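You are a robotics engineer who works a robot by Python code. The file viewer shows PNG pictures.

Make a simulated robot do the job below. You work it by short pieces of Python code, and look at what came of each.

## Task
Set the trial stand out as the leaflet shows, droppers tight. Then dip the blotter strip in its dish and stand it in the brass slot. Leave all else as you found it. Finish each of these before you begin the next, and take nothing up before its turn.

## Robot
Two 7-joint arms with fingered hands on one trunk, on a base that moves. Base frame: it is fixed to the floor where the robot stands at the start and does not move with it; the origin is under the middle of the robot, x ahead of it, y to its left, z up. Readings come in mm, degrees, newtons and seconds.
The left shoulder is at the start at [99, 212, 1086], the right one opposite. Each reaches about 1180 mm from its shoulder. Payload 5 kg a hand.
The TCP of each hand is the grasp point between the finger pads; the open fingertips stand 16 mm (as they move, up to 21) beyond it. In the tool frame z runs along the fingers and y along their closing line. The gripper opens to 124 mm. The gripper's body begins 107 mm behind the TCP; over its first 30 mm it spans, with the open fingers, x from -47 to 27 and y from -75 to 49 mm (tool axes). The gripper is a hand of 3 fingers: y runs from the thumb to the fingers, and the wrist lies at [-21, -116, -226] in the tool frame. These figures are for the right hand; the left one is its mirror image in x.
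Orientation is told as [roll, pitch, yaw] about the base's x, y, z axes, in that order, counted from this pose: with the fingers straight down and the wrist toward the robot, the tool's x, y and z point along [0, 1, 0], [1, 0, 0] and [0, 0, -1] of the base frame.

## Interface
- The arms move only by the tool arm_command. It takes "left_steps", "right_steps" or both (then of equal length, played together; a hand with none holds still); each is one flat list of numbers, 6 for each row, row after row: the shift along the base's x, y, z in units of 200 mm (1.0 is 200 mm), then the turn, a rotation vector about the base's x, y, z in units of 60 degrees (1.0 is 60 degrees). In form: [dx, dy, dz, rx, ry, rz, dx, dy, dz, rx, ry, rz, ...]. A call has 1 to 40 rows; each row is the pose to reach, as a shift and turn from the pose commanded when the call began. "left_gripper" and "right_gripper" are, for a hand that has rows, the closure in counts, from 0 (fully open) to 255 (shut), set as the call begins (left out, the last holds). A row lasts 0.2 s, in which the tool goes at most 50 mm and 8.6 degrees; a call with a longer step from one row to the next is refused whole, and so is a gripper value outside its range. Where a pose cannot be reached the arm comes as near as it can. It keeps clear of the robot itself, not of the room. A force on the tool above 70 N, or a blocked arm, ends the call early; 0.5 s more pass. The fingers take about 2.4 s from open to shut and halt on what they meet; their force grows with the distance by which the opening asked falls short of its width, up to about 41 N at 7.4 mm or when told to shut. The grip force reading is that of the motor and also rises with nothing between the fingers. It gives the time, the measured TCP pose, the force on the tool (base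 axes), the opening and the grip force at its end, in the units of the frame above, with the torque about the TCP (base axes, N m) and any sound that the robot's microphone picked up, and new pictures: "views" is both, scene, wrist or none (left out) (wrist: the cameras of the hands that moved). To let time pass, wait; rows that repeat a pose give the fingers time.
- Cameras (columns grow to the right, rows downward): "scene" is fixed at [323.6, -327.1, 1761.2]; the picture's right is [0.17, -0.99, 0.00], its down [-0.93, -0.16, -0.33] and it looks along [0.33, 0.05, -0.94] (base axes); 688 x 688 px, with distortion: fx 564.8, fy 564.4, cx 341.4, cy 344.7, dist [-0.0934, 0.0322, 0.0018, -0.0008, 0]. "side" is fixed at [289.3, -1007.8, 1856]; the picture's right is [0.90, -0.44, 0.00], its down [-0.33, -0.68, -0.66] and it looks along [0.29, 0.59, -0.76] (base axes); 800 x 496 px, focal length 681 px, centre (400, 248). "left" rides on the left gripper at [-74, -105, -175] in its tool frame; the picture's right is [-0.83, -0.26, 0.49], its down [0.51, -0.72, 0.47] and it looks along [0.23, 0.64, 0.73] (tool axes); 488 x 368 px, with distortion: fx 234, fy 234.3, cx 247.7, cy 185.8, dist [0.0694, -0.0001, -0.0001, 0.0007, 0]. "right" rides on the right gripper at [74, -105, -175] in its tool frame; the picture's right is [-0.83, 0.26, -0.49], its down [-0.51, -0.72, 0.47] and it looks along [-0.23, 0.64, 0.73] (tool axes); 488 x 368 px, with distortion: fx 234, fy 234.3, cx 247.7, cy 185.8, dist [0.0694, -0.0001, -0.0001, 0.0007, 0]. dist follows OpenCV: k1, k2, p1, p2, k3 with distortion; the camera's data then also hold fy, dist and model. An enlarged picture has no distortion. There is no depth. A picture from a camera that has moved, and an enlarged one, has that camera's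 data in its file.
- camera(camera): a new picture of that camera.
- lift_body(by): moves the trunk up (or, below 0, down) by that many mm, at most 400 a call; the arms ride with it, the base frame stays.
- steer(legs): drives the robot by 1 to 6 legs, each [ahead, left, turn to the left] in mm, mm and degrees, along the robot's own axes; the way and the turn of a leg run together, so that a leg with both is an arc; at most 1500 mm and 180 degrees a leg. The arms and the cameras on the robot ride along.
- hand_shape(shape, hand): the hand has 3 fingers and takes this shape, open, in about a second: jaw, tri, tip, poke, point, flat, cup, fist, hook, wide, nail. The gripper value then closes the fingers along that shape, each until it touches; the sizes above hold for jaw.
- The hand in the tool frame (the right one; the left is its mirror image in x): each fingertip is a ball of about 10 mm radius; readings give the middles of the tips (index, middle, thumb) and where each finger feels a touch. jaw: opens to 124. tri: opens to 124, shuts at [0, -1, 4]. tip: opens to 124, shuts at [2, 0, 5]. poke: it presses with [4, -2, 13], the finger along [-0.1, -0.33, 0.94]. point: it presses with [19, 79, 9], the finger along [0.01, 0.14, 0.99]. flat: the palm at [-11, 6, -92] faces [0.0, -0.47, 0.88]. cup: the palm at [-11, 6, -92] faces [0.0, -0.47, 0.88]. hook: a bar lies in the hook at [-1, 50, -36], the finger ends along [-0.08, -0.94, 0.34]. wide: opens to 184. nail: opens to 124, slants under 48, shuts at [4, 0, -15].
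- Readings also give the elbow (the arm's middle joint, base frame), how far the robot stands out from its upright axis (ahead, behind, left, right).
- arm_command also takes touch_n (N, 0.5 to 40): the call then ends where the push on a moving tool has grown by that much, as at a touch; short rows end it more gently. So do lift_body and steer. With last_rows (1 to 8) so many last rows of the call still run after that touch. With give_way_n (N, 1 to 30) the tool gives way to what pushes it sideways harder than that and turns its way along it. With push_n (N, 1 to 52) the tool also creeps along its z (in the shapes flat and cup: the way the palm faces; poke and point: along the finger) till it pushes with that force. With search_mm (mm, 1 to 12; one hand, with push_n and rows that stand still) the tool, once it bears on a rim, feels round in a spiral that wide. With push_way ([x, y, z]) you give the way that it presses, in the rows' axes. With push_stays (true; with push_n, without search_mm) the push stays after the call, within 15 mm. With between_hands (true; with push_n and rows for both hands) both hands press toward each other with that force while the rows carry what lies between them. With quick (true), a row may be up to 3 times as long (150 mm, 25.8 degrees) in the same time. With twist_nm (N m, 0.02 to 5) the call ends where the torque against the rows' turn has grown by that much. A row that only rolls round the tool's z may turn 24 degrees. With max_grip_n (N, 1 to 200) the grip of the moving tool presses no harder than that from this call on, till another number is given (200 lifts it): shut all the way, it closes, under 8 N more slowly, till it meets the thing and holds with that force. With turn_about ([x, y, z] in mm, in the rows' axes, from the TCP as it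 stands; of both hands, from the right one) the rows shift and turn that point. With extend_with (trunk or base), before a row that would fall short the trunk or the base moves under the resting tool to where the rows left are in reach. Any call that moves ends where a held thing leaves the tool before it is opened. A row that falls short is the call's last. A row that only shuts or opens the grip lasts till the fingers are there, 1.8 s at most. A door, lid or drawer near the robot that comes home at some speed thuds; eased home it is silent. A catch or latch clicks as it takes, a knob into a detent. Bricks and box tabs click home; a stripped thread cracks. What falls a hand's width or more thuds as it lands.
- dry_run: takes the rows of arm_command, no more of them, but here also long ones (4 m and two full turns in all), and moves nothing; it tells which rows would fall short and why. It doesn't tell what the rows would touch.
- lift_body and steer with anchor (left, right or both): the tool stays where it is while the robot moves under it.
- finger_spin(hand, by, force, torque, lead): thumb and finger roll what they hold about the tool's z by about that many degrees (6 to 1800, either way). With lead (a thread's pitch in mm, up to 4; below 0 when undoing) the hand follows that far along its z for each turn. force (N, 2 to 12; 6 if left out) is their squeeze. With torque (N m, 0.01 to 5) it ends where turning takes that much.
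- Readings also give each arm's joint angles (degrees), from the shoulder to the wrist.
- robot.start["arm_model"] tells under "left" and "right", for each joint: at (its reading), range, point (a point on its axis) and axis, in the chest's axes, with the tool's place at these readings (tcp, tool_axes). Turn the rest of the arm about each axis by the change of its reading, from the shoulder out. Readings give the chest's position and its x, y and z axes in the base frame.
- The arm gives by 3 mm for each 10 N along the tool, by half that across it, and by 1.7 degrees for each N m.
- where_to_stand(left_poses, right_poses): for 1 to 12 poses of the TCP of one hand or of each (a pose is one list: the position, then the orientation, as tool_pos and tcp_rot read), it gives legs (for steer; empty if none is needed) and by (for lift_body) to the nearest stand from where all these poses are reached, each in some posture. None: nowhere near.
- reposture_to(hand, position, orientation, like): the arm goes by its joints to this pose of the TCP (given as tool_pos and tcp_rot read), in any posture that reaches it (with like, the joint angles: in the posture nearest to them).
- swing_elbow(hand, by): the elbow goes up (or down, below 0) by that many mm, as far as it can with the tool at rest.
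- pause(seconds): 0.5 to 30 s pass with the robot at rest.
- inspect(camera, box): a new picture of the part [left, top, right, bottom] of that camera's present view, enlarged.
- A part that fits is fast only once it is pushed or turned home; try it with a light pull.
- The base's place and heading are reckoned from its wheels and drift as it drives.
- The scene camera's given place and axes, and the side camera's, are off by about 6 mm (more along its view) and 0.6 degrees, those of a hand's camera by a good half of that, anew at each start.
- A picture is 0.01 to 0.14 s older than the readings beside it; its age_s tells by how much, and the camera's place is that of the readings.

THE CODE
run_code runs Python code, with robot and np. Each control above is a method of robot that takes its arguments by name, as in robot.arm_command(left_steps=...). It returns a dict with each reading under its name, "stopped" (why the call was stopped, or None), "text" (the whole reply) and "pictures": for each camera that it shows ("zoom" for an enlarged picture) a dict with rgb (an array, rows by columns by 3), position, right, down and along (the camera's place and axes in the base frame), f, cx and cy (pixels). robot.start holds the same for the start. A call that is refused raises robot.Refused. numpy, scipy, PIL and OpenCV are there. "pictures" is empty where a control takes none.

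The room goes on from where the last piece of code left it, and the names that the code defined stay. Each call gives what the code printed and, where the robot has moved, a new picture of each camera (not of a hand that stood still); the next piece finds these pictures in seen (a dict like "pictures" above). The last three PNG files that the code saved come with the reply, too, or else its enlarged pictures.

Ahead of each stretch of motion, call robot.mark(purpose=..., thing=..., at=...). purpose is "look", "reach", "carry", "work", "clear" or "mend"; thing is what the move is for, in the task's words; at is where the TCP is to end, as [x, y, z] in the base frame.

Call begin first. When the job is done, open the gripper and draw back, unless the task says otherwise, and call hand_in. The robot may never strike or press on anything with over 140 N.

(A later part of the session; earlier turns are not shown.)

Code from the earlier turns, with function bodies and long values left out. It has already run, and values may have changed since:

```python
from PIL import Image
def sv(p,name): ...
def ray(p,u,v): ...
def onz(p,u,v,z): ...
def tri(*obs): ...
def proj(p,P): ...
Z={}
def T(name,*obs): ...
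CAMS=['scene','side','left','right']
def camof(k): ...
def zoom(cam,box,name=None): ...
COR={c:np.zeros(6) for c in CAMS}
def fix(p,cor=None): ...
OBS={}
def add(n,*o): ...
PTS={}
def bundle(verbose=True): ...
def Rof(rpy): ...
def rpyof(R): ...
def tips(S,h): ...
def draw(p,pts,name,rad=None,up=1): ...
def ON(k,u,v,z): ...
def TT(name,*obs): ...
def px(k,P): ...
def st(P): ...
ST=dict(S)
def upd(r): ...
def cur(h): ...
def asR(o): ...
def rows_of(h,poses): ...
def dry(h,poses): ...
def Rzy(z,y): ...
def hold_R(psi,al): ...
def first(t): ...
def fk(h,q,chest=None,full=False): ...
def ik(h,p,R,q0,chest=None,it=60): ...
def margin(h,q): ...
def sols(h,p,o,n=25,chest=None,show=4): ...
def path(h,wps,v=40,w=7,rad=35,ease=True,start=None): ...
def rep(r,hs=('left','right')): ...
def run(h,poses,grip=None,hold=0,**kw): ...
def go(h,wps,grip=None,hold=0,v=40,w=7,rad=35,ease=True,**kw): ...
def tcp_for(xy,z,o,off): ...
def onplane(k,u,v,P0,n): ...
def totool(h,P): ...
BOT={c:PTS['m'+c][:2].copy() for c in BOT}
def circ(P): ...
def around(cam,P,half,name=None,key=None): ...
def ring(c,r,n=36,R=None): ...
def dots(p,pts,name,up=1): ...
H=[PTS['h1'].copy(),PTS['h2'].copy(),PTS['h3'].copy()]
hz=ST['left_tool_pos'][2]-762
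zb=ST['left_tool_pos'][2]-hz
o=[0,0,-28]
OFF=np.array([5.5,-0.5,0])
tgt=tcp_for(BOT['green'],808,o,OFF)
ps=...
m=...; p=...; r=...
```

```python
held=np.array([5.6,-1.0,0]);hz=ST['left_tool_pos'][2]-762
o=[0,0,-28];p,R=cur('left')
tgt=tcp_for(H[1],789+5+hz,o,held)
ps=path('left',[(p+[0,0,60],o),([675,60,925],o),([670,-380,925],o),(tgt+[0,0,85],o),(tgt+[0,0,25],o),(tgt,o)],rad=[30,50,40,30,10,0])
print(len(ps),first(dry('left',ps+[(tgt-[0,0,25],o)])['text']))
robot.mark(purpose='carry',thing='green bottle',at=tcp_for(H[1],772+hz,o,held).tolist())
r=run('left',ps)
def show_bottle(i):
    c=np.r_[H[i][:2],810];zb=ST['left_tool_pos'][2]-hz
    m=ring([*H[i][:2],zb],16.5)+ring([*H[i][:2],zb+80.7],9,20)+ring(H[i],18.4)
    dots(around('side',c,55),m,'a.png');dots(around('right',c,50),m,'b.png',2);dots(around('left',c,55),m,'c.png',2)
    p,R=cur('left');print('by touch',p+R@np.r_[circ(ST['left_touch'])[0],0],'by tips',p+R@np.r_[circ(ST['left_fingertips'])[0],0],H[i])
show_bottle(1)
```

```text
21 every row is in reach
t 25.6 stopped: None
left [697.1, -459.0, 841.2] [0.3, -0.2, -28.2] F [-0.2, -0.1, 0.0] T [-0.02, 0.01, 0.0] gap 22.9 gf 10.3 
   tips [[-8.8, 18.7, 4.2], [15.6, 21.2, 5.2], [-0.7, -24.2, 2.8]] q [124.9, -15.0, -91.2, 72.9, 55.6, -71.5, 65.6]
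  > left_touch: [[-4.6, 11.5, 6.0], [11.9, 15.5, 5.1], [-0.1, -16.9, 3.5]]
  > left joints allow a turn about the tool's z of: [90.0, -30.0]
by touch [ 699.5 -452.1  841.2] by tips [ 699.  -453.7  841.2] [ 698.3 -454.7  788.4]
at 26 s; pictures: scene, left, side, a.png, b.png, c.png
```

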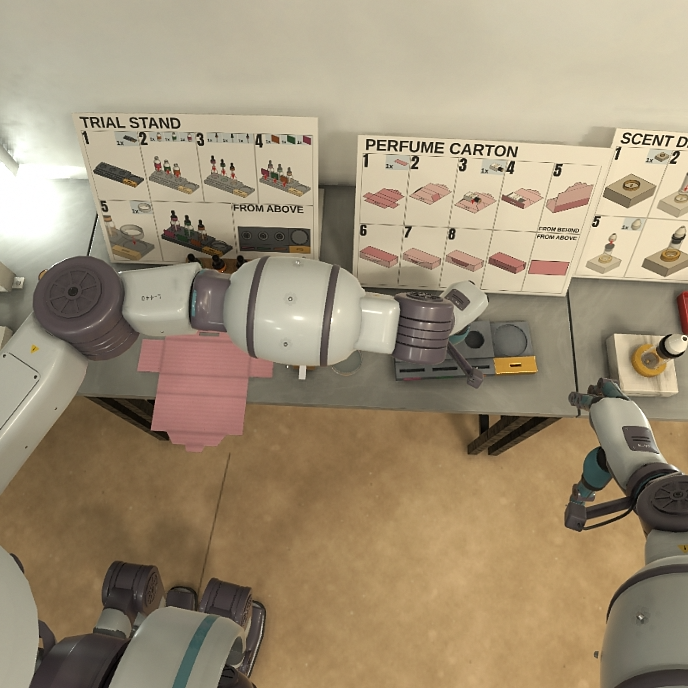

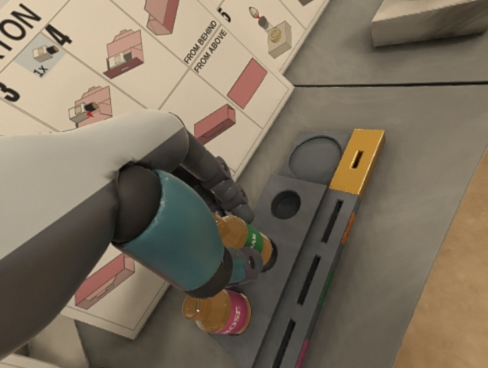

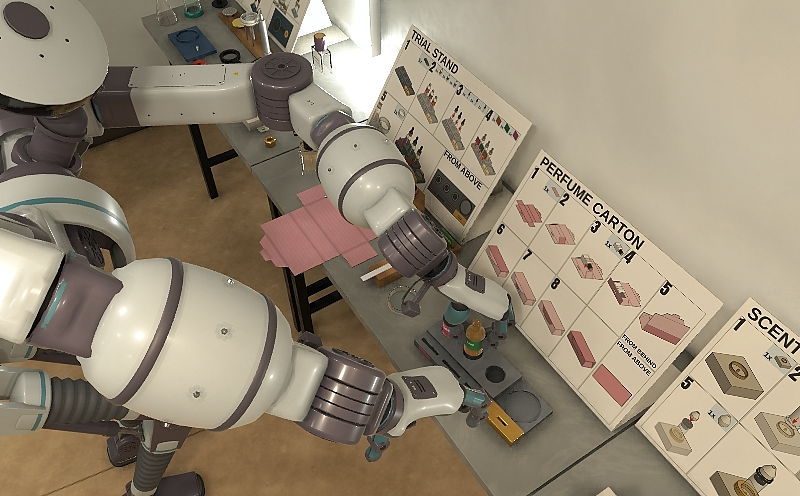

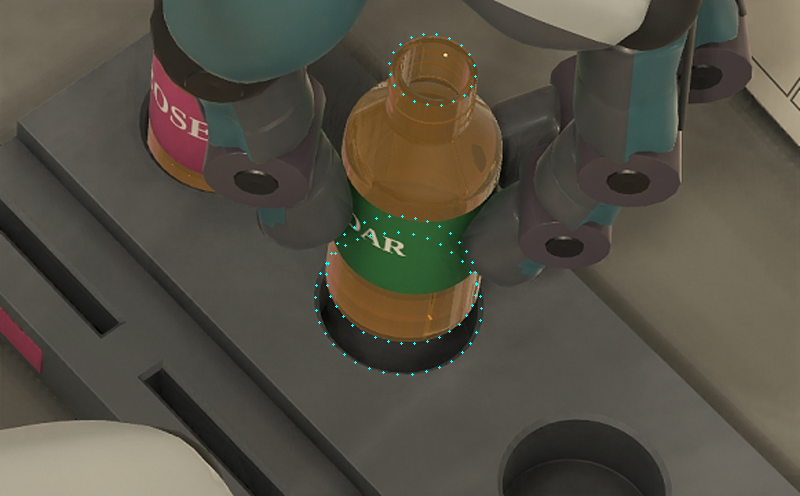

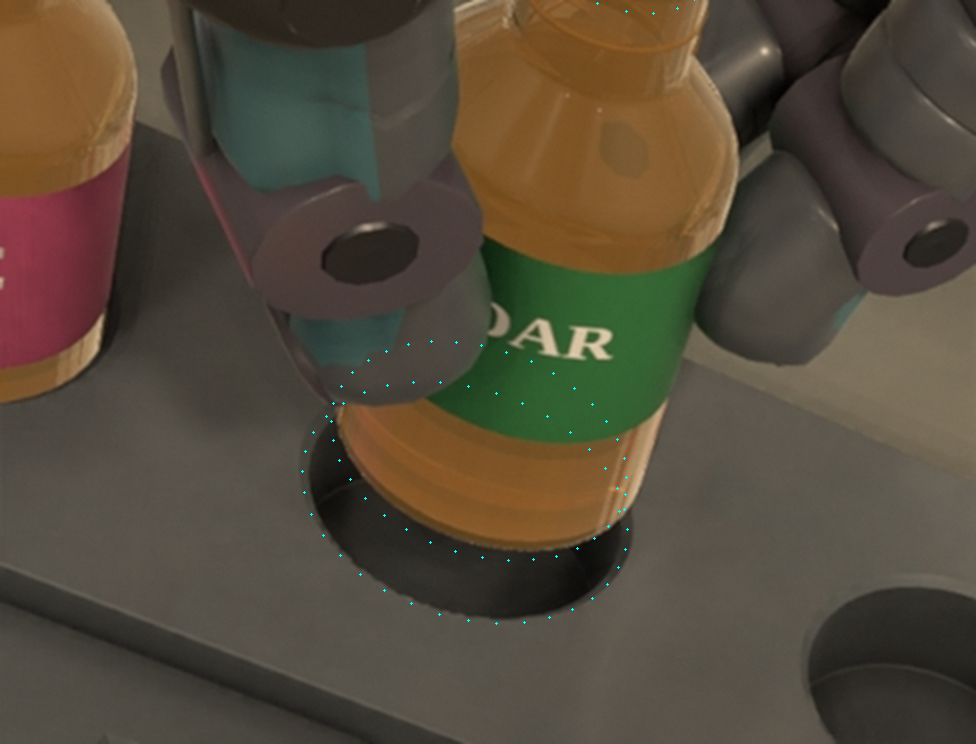

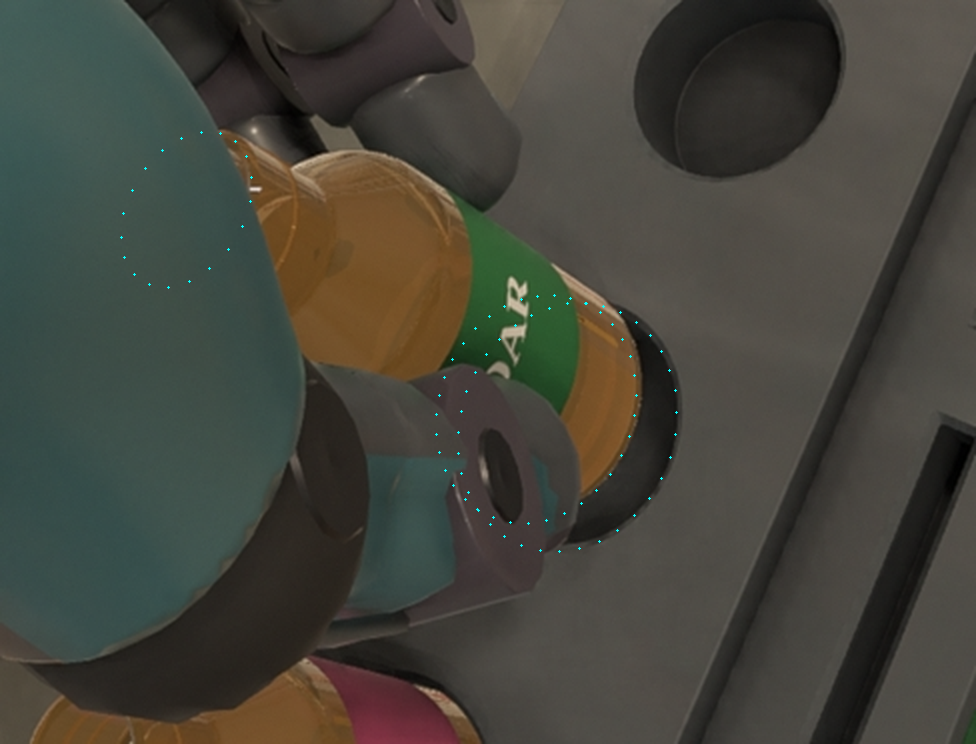

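```python
def lower(h,depth,dxy=(0,0),o=None,touch=4,step=4,fine=8):
    p,R=cur(h);R=R if o is None else asR(o)
    ds=list(np.arange(step,depth-fine+1e-6,step));ds+=list(np.arange((ds[-1] if ds else 0)+2,depth+1e-6,2))
    return run(h,[(p+[dxy[0],dxy[1],-d],R) for d in ds],touch_n=touch)
r=lower('left',ST['left_tool_pos'][2]-hz-768,(-.3,-.2),[0,0,-28])
zb=ST['left_tool_pos'][2]-hz;print('bottom',zb)
if zb<774:
    robot.mark(purpose='clear',thing='green bottle',at=(cur('left')[0]+[0,0,90]).tolist())
    r=run('left',[cur('left')],grip=140)
    p,R=cur('left');o=[0,0,-42]
    tgt=tcp_for(BOT['orange'],810,o,OFF)
    ps=path('left',[(p+[0,0,105],[0,0,-28]),([675,0,930],[0,0,-38]),(tgt+[0,0,120],o),(tgt+[0,0,40],o),(tgt,o)],rad=[40,80,45,10,0])
    print(len(ps),first(dry('left',ps)['text']))
    robot.mark(purpose='reach',thing='orange bottle',at=tgt.tolist())
    r=run('left',ps)
    if not r['stopped']:
        r=run('left',[cur('left')],grip=255,max_grip_n=14,hold=1)
        print(circ(ST['left_fingertips']),circ(ST['left_touch']))
        p,R=cur('left');c=p+R@np.r_[circ(ST['left_touch'])[0],0];print(c)
        m=ring([*c[:2],762],16.7)+ring([*c[:2],842.7],9,20)
        dots(around('scene',c,60),m,'a.png');dots(around('side',c,60),m,'b.png')
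```

```text
t 28.3 stopped: stopped in row 10 (left hand): the force on the tool changed by as much as was asked; the commanded pose now lies on the row's line, as far along as the tool got
left [696.7, -461.3, 812.7] [0.0, 0.3, -28.2] F [-0.9, 1.6, 0.8] T [0.0, -0.01, 0.0] gap 22.0 gf 12.7 
   tips [[-10.0, 17.4, 4.9], [15.9, 20.2, 4.9], [-1.3, -25.1, 3.8]] q [123.3, -15.2, -92.7, 72.1, 54.8, -69.9, 66.1]
  > left_touch: [[-5.1, 10.4, 4.8], [11.3, 15.1, 4.9], [-0.1, -17.3, 4.0]]
  > left joints allow a turn about the tool's z of: [90.0, -30.0]
  > stopped in row 10 (left hand): the force on the tool changed by as much as was asked; the commanded pose now lies on the row's line, as far along as the tool got
bottom 769.6
t 29.8 stopped: None
left [696.9, -461.8, 812.2] [-0.1, 0.2, -28.2] F [-0.3, 0.5, 0.0] T [0.02, 0.03, 0.02] gap 53.8 gf 0.1 
   tips [[-7.6, 38.4, 4.7], [15.9, 37.0, 4.9], [0.1, -39.2, 4.4]] q [123.2, -15.2, -92.7, 72.1, 54.7, -69.9, 66.1]
  > left_mean force: [-0.14, 0.44, 0.65]
  > right_mean force: [0.01, 0.03, -0.13]
  > left joints allow a turn about the tool's z of: [90.0, -30.0]
24 every row is in reach
t 35.2 stopped: None
left [687.2, 217.5, 808.9] [-0.5, -0.1, -41.7] F [0.3, 0.3, 0.2] T [-0.01, 0.02, -0.01] gap 53.9 gf 0.0 
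   tips [[-7.6, 38.4, 4.7], [15.9, 37.0, 4.9], [0.1, -39.2, 4.4]] q [115.1, 66.9, -83.8, 119.1, 76.9, -52.2, 13.1]
  > left joints allow a turn about the tool's z of: [190.0, -140.0]
t 37.0 stopped: None
left [687.3, 217.6, 809.4] [-0.4, -0.1, -41.7] F [-0.2, 0.1, 0.3] T [-0.02, 0.01, 0.0] gap 21.4 gf 9.7 
   tips [[-9.1, 18.2, 5.2], [15.8, 22.3, 5.5], [-1.5, -22.4, 3.9]] q [115.1, 66.9, -83.7, 119.1, 76.9, -52.2, 13.1]
  > left_mean force: [-0.31, -0.24, 0.09]
  > left_touch: [[-2.2, 14.4, 4.9], [13.6, 15.4, 5.3], [0.9, -13.7, 3.6]]
  > right_mean force: [-0.02, -0.01, -0.04]
  > left joints allow a turn about the tool's z of: [190.0, -140.0]
(array([6.7, 0.1]), np.float64(23.97122126422971)) (array([6.6, 1.1]), np.float64(15.892599240537521))
[692.5 221.7 809.4]
at 37 s; pictures: scene, left, side, a.png, b.png
```

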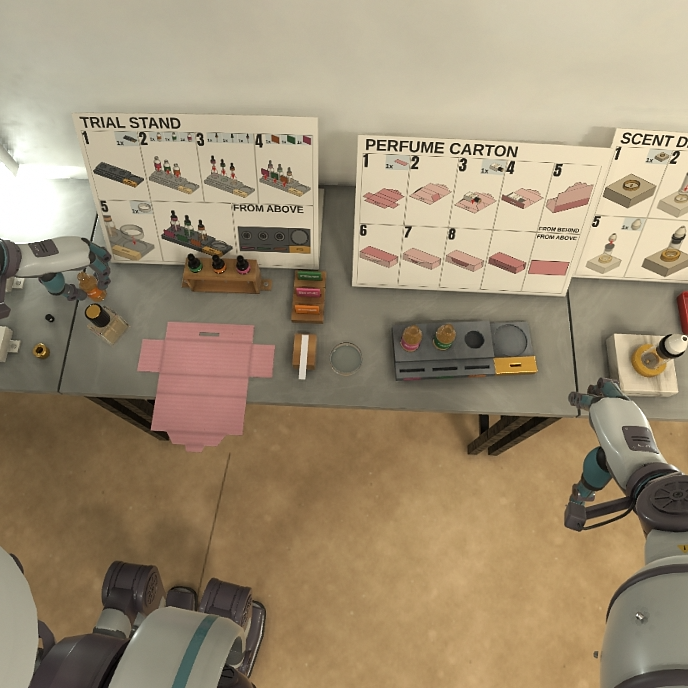

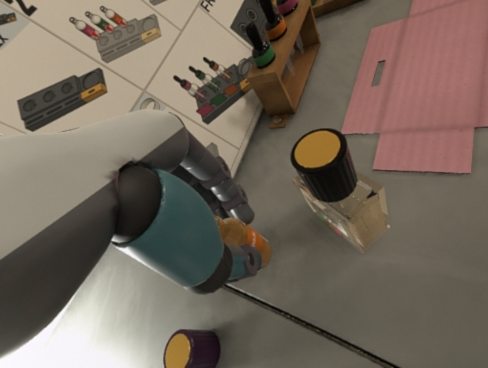

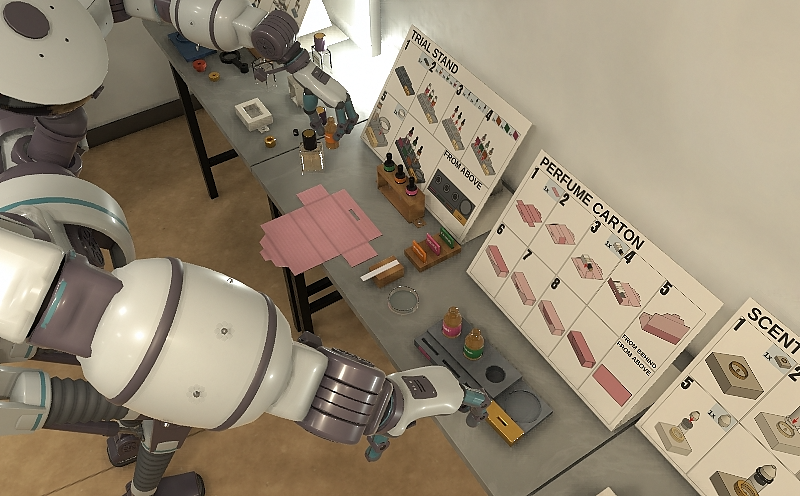

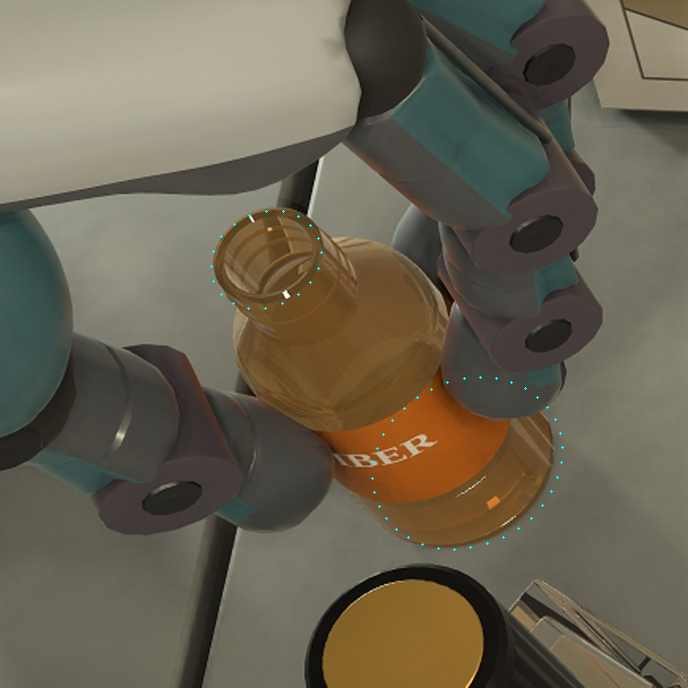

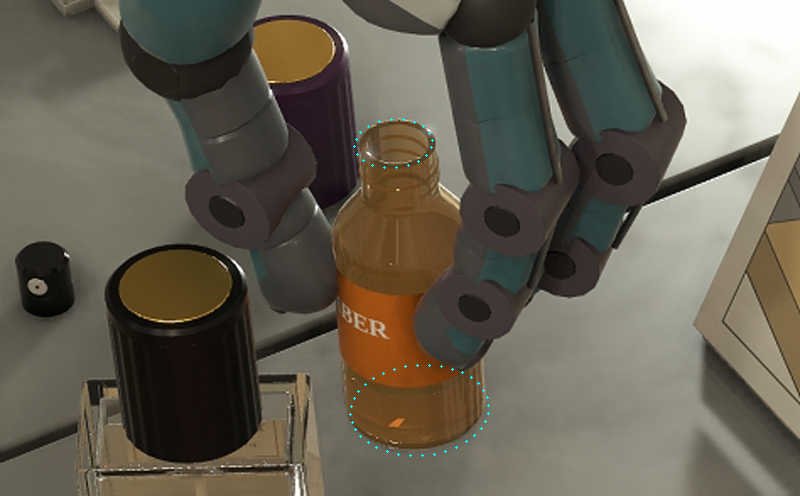

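```python
held=totool('left',[691.2,223,809]);held[2]=0;hz=ST['left_tool_pos'][2]-762;print(held,hz)
o=[0,0,-42];p,R=cur('left')
tgt=tcp_for(H[2],789+4+hz,o,held)
ps=path('left',[(p+[0,0,60],o),([690,170,930],o),([675,0,930],o),([675,-440,930],o),(tgt+[0,0,85],o),(tgt+[0,0,25],o),(tgt,o)],rad=[30,50,60,40,30,10,0])
print(len(ps),first(dry('left',ps+[(tgt-[0,0,25],o)])['text']))
robot.mark(purpose='carry',thing='orange bottle',at=tcp_for(H[2],772+hz,o,held).tolist())
r=run('left',ps)
show_bottle(2)
```

```text
[ 6.6 -0.7  0. ] 47.39999999999998
25 every row is in reach
t 42.5 stopped: None
left [708.3, -516.6, 841.0] [0.2, 0.1, -42.2] F [0.5, -0.2, -0.5] T [-0.05, -0.01, -0.02] gap 21.4 gf 9.9 
   tips [[-9.0, 17.1, 3.4], [16.3, 22.1, 5.0], [-1.5, -22.4, 3.9]] q [124.6, -21.0, -90.5, 60.2, 63.0, -61.7, 45.7]
  > left_touch: [[-3.0, 11.4, 5.2], [14.5, 15.8, 5.7], [0.6, -13.9, 3.6]]
  > left joints allow a turn about the tool's z of: [50.0, -10.0]
by touch [ 714.6 -510.   841. ] by tips [ 713.2 -510.8  841. ] [ 711.2 -513.5  788.5]
at 42 s; pictures: scene, left, side, a.png, b.png, c.png
```

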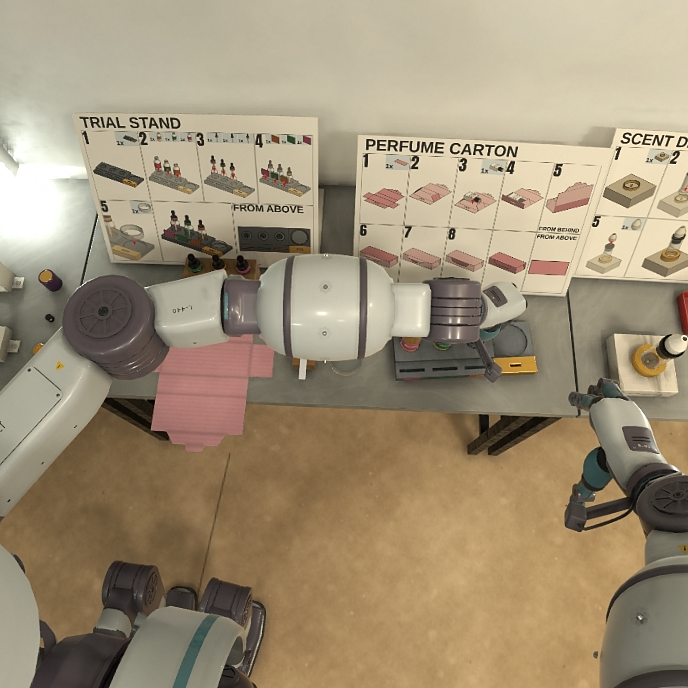

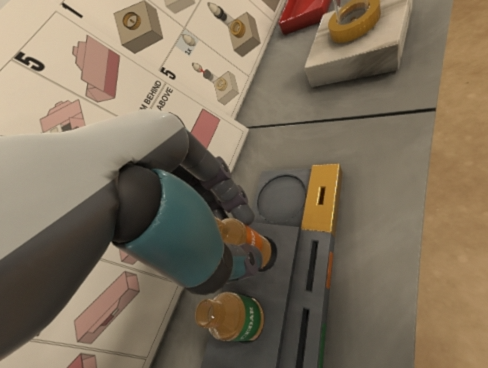

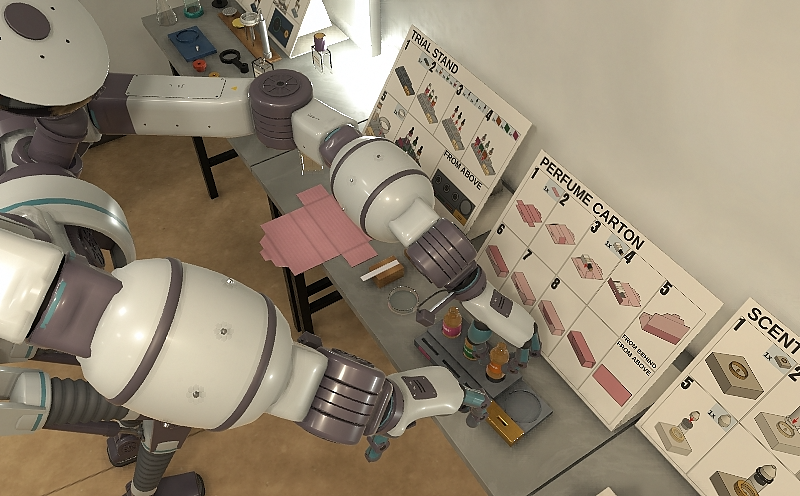

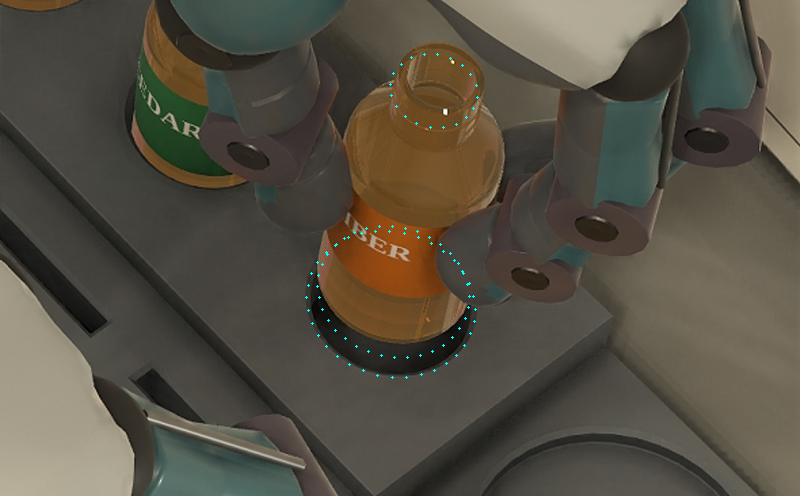

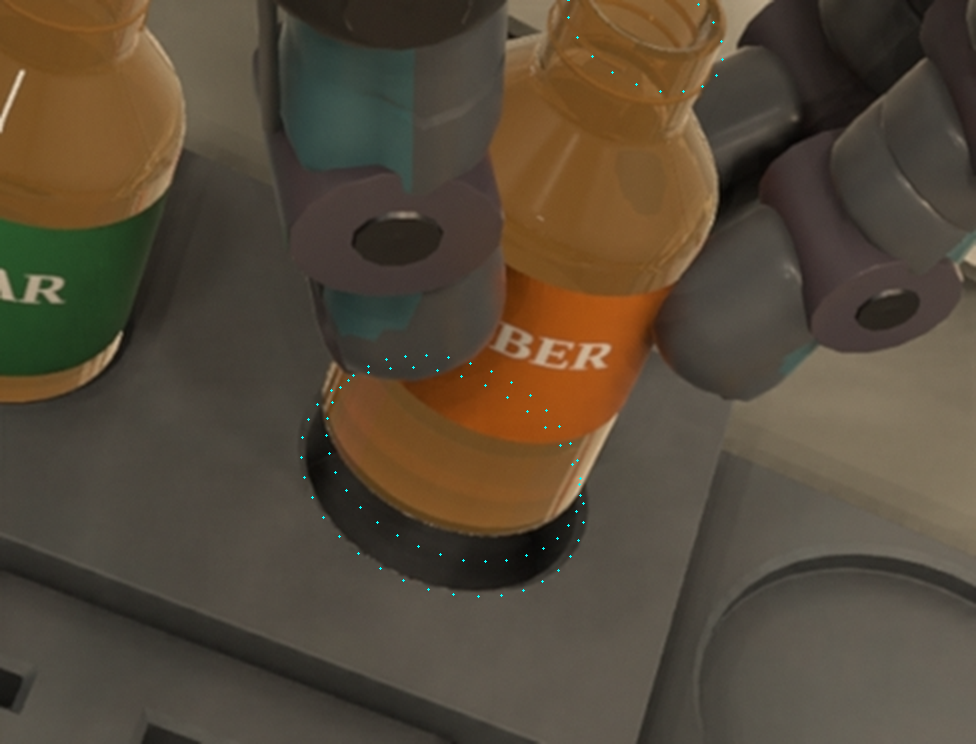

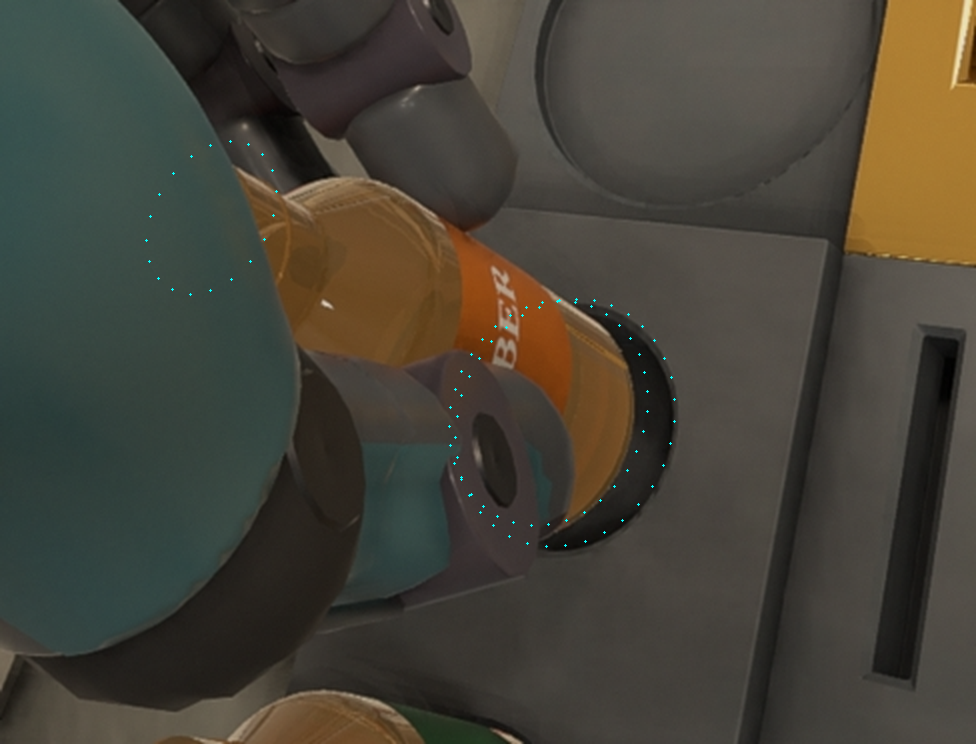

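```python
p,R=cur('left')
ps=[(p+[-1.4,-2.0,-d],[0,0,-42.2]) for d in (1.5,4,8,12,16,19,21,23,25,27)]
r=run('left',ps,touch_n=4)
zb=ST['left_tool_pos'][2]-hz;print('bottom',zb)
around('side',np.r_[H[2][:2],810],55,'a.png');around('right',np.r_[H[1][:2],810],100,'b.png');
```

```text
t 45.4 stopped: stopped in row 10 (left hand): the force on the tool changed by as much as was asked; the commanded pose now lies on the row's line, as far along as the tool got
left [705.7, -518.9, 818.1] [0.1, 0.1, -42.2] F [-0.7, -0.6, 0.0] T [0.0, 0.0, 0.01] gap 21.1 gf 14.3 
   tips [[-8.0, 15.8, 3.8], [16.3, 22.1, 5.0], [0.1, -21.7, 4.5]] q [123.2, -21.3, -92.0, 59.8, 62.0, -60.3, 46.4]
  > left_touch: [[-2.3, 12.9, 4.4], [14.2, 14.4, 3.0], [1.9, -14.9, 3.8]]
  > left joints allow a turn about the tool's z of: [40.0, -10.0]
  > stopped in row 10 (left hand): the force on the tool changed by as much as was asked; the commanded pose now lies on the row's line, as far along as the tool got
bottom 770.7
at 45 s; pictures: scene, left, side, a.png, b.png
```

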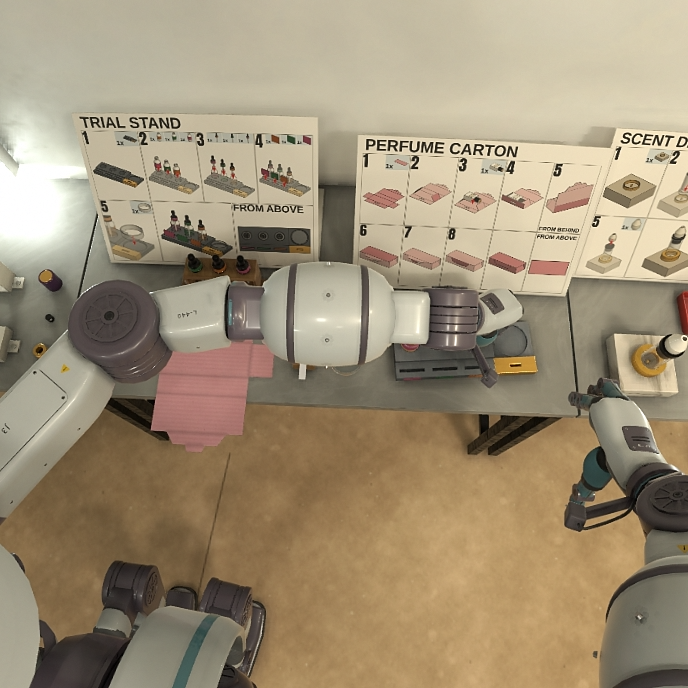

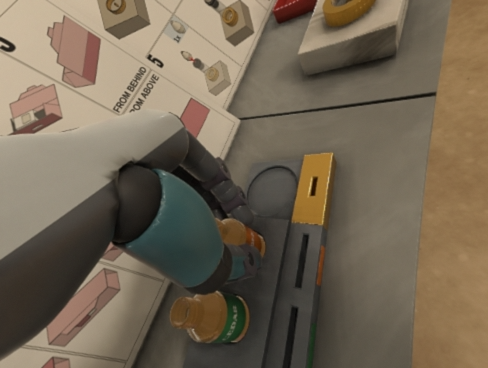

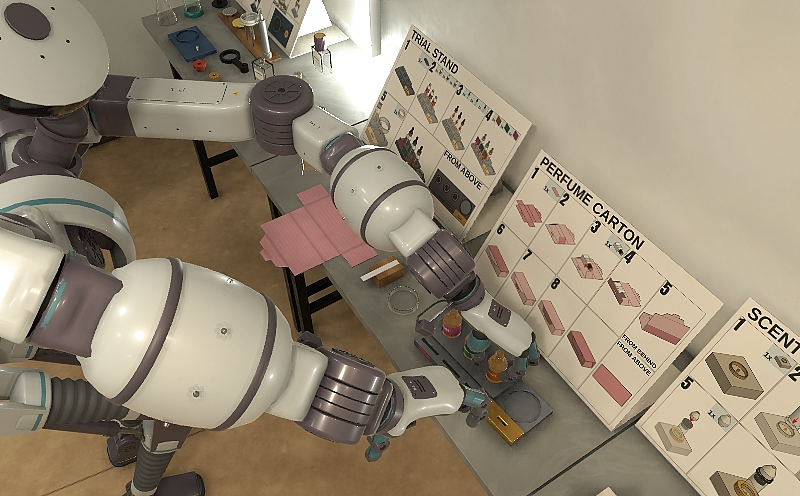

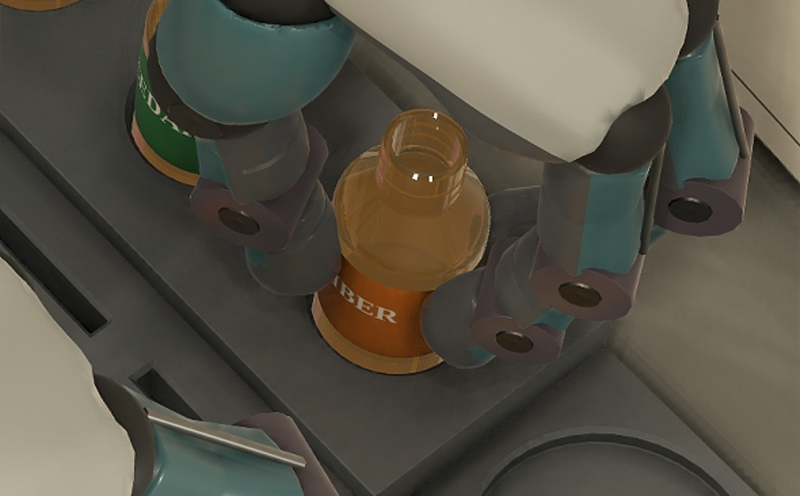

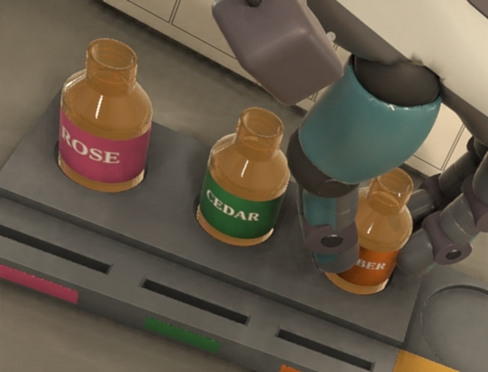

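```python
robot.mark(purpose='clear',thing='orange bottle',at=(cur('left')[0]+[0,0,90]).tolist())
r=run('left',[cur('left')],grip=150)
p,R=cur('left');o=[0,0,-15]
tgt=np.array([738,-75,935.])
ps=path('left',[(p+[0,0,100],[0,0,-43]),([700,-400,935],[0,0,-40]),(tgt,o)],rad=[40,80,0])
print(len(ps),first(dry('left',ps)['text']))
robot.mark(purpose='reach',thing='pink dropper',at=[762,-71,845])
r=run('left',ps)
r=upd(robot.hand_shape(shape='tip',hand='left'));rep(r,('left',))
c=np.array([760,-50,850])
around('left',c,70,None,'l_d2');Image.fromarray(Z['l_d2']['rgb']).resize((976,736),Image.LANCZOS).save('a.png')
around('side',cur('left')[0]+[0,0,10],130,'b.png','sd_tipopen')
around('scene',H[1]+[0,0,40],95,'c.png','sc_bots');
```

```text
t 46.9 stopped: None
left [705.8, -518.8, 817.7] [0.1, 0.1, -42.2] F [-0.7, -0.6, -0.6] T [-0.02, 0.0, 0.0] gap 50.4 gf 0.1 
   tips [[-7.6, 35.3, 5.3], [14.6, 34.9, 4.4], [0.2, -36.4, 4.2]] q [123.2, -21.3, -92.0, 59.8, 62.0, -60.3, 46.4]
  > left_mean force: [-0.02, -0.08, 0.71]
  > right_mean force: [-0.1, -0.19, 0.0]
  > left joints allow a turn about the tool's z of: [40.0, -10.0]
16 every row is in reach
t 50.6 stopped: None
left [737.0, -75.9, 932.0] [-0.2, -0.1, -14.9] F [-0.1, -0.3, 0.4] T [0.03, -0.02, 0.0] gap 50.3 gf 0.0 
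   tips [[-7.6, 35.3, 5.3], [14.6, 34.9, 4.4], [0.2, -36.4, 4.2]] q [131.3, 28.2, -86.8, 110.2, 61.6, -79.4, 69.6]
  > left joints allow a turn about the tool's z of: [220.0, -140.0]
t 51.5 stopped: None
left [737.1, -75.9, 932.0] [-0.1, 0.0, -14.9] F [0.9, 0.2, 0.5] T [-0.04, 0.01, 0.0] gap 110.7 gf 0.0 
   tips [[0.7, 71.5, 2.4], [13.2, -2.7, -54.3], [-0.9, -71.2, 2.4]] q [131.3, 28.2, -86.9, 110.1, 61.6, -79.5, 69.6]
at 53 s; pictures: scene, left, side, a.png, b.png, c.png
```

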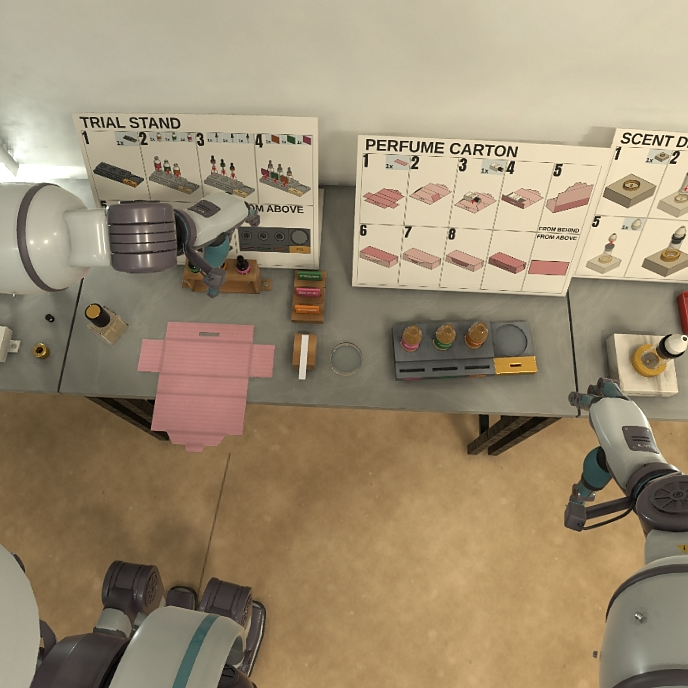

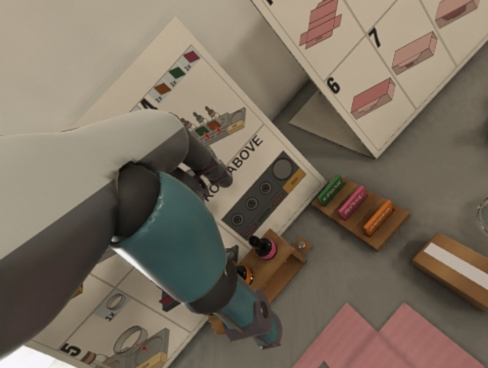

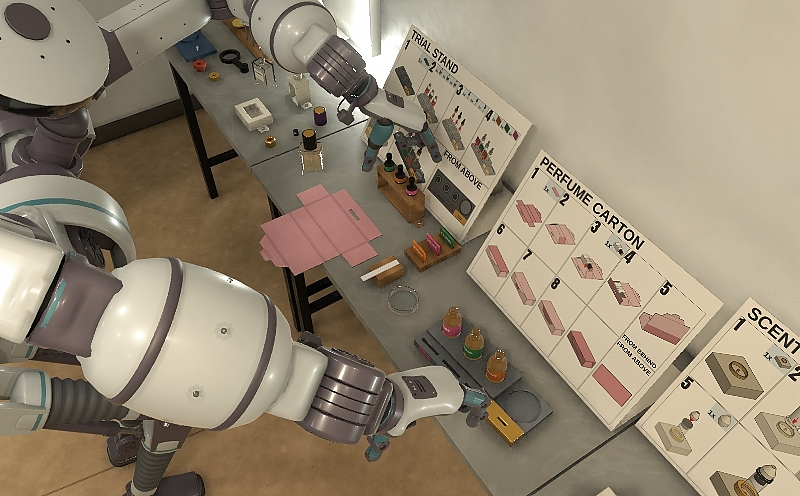

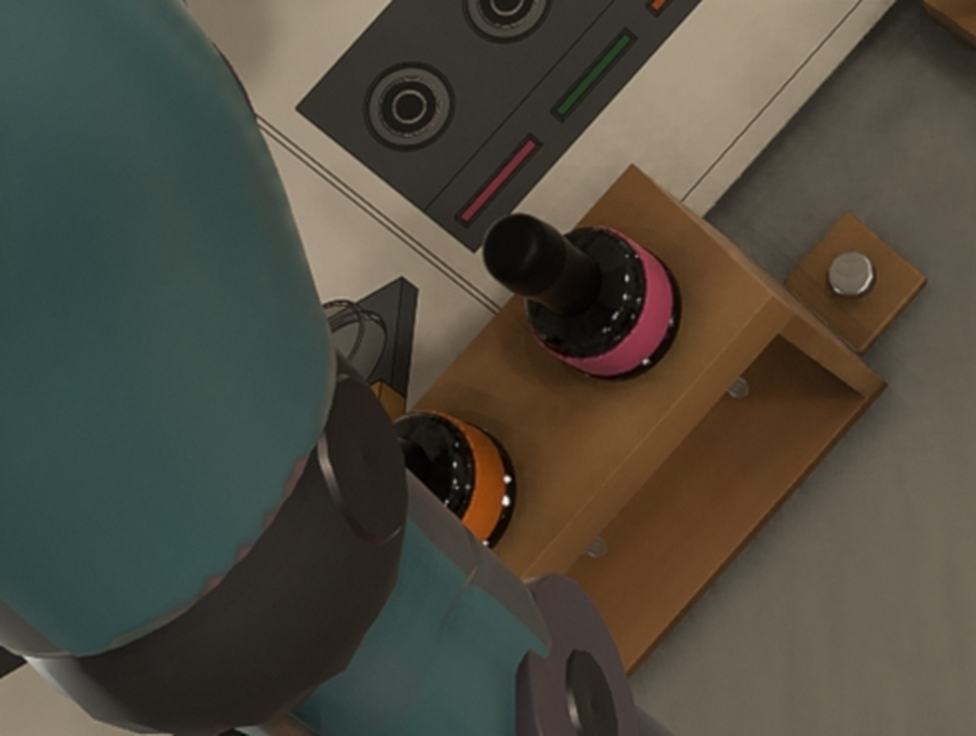

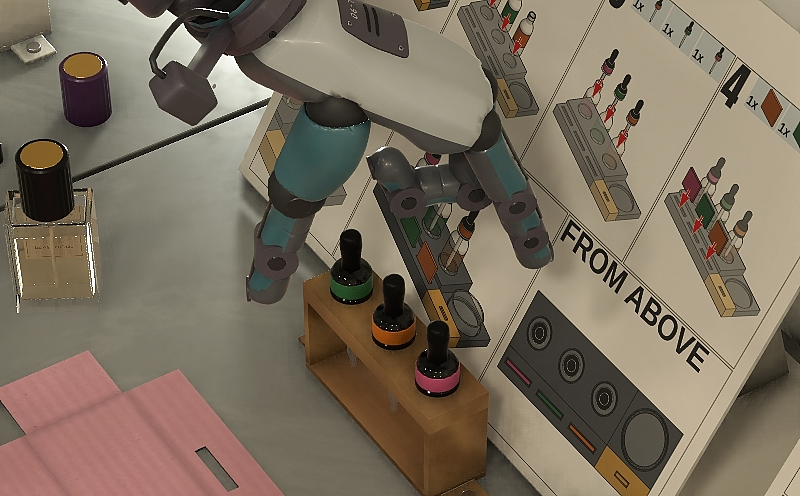

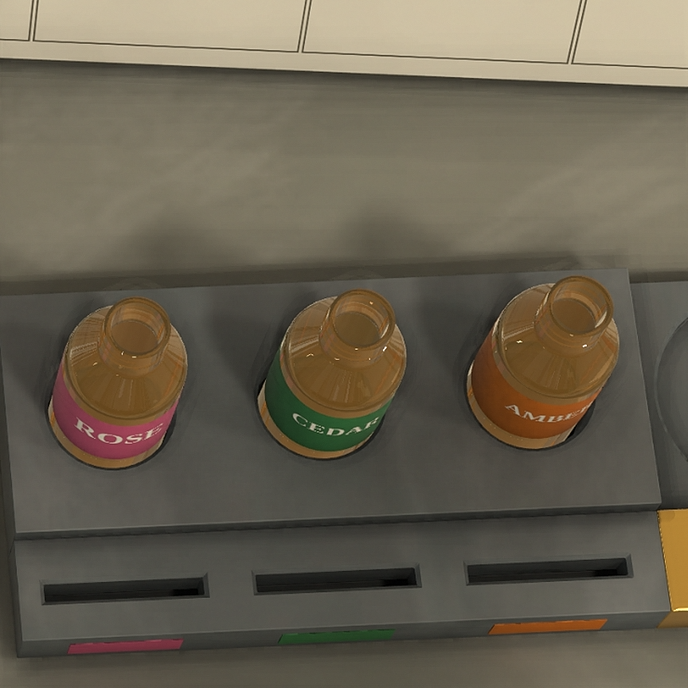

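```python
add('dpink',('l_d2',522/2,253/2));add('screw',('l_d2',850/2,272/2));add('rackBR',('l_d2',633/2,164/2))
add('rackFR',('l_d2',772/2,293/2),('sd_drop',448,345))
add('ptip',('l_d2',738/2,388/2),('l_drop',338,171),('sc_rack',299,400))
add('otip',('l_d2',595/2,547/2),('l_drop',262,223),('sc_rack',201,396),('sd_drop',402,327))
Z['sd_bots']=around('side',H[1]+[0,0,40],95,'c.png')
add('m1',('sc_bots',137,326.5));add('m2',('sc_bots',362,319));add('m3',('sc_bots',581,305.5))
bundle(False)
for c in CAMS: print(c,np.round(COR[c],2).tolist())
for n in ['dpink','dorange','dgreen','ptip','otip','rackBR','rackFR','h1','h2','h3','flapA','flapB']: print(n,PTS[n])
d=PTS['dpink'];zr=PTS['rackBR'][2]
m=ring([d[0],d[1],zr],13)+ring([d[0],d[1],zr+16],13)+ring(d,6,12)
dots(Z['l_d2'],m,'a.png',2);dots(around('side',d-[0,0,25],45,None,'sd_d2'),m,'b.png')
```

```text
scene [3.32, 2.69, -10.05, 0.12, -0.04, -0.14]
side [-4.69, 0.04, -4.37, 0.02, -0.08, -0.15]
left [4.95, 1.94, 2.18, 0.43, 0.17, 0.3]
right [1.1, 0.22, 2.09, -0.15, 0.24, 0.18]
dpink [762.6 -71.  869.2]
dorange [757.4 -26.1 868.9]
dgreen [752.1  19.3 867.8]
ptip [764.5 -70.8 768.8]
otip [758.  -26.3 771. ]
rackBR [783.8 -91.  833. ]
rackFR [745.1 -96.1 830.2]
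h1 [ 685.2 -398.   789. ]
h2 [ 698.2 -456.4  788.6]
h3 [ 711.  -515.4  788.7]
flapA [ 679.4 -100.   761.5]
flapB [ 646.9 -148.   761.2]
at 57 s; pictures: c.png, a.png, b.png
```

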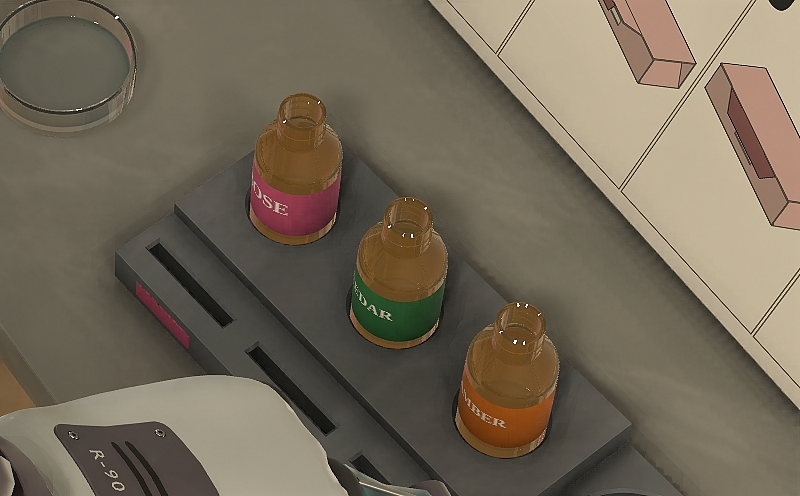

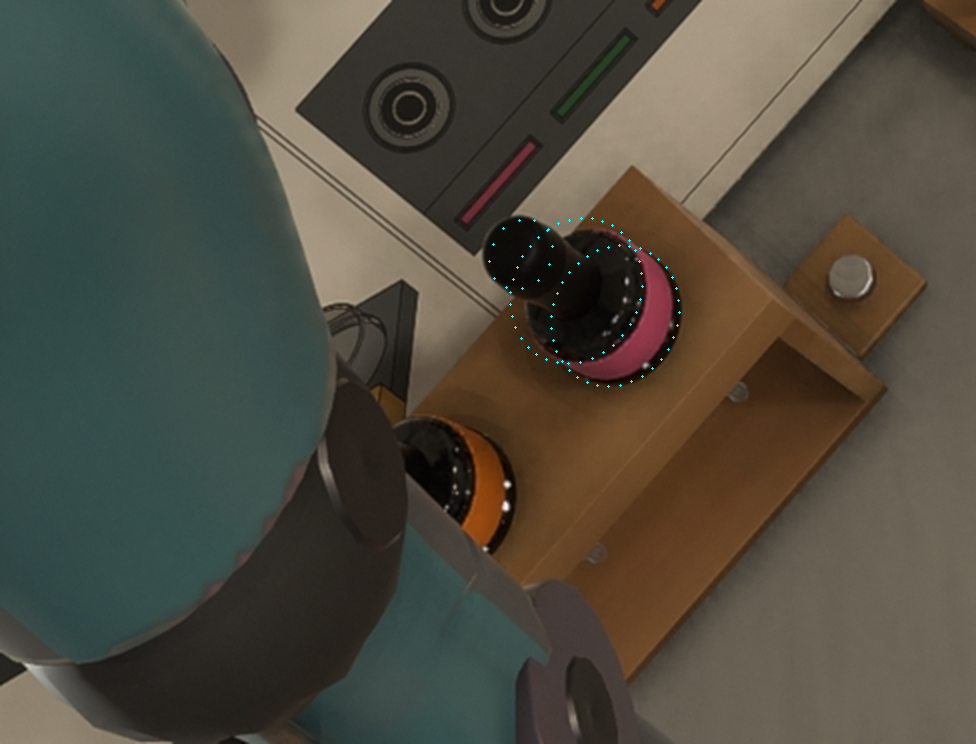

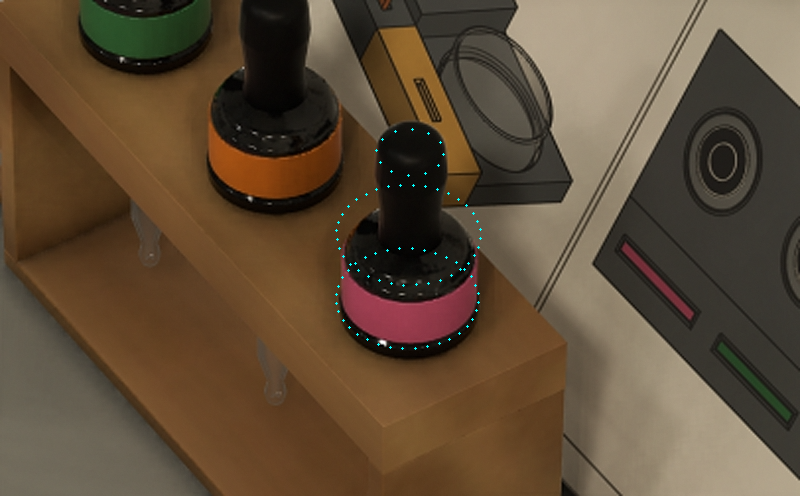

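```python
for n in OBS:
    OBS[n]=[(k,u-.25,v*744/736-.25) if k in('l_b1','l_d2') else (k,u,v) for k,u,v in OBS[n]]
add('m1',('sd_bots',302,110));add('m2',('sd_bots',408,217));add('m3',('sd_bots',521,323))
bundle(False)
for c in CAMS: print(c,np.round(COR[c],2).tolist())
for n in ['dpink','dorange','dgreen','ptip','otip','rackBR','rackFR','h1','h2','h3','m1','m2','m3','flapA','flapB']: print(n,PTS[n])
o=[0,0,-15];POFF=np.array([-1.,0,0])
tgt=tcp_for(PTS['dpink'],847,o,POFF)
robot.mark(purpose='reach',thing='pink dropper',at=tgt.tolist())
r=go('left',[(tgt+[0,0,55],o),(tgt,o)],grip=150,v=14,rad=25)
p,R=cur('left');d=PTS['dpink']
print('dropper in tool',totool('left',[d[0],d[1],840]))
around('side',p,50,'a.png');around('scene',p,50,'b.png');dots(around('left',p,50),[],'c.png',2)
```

```text
scene [3.55, 2.85, -9.62, 0.14, -0.07, -0.17]
side [-4.02, -0.45, -4.56, 0.0, -0.1, -0.17]
left [4.86, 1.86, 3.15, 0.36, 0.16, 0.29]
right [0.84, 0.1, 2.81, -0.14, 0.22, 0.17]
dpink [763.  -70.4 868.5]
dorange [757.7 -25.5 868.2]
dgreen [752.4  19.9 867.2]
ptip [764.8 -70.  767.9]
otip [758.3 -25.5 769.9]
rackBR [784.2 -90.4 832.2]
rackFR [745.5 -95.4 829.2]
h1 [ 685.7 -397.7  788.1]
h2 [ 698.8 -456.1  787.8]
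h3 [ 711.7 -515.1  787.8]
m1 [ 686.3 -396.9  851.8]
m2 [ 698.8 -456.4  851.4]
m3 [ 712.6 -514.2  851.8]
flapA [679.7 -99.5 760.7]
flapB [ 647.3 -147.6  760.3]
t 59.7 stopped: None
left [765.2, -69.9, 845.9] [-0.1, 0.0, -14.9] F [0.9, 0.0, -0.4] T [0.0, -0.01, 0.04] gap 50.9 gf 0.2 
   tips [[-0.2, 35.6, 4.8], [13.5, -5.3, -56.1], [-0.6, -36.5, 3.9]] q [125.2, 28.5, -90.7, 107.1, 54.7, -73.8, 69.1]
  > left joints allow a turn about the tool's z of: [220.0, -120.0]
dropper in tool [-1.1 -2.   5.9]
at 60 s; pictures: scene, left, side, a.png, b.png, c.png
```

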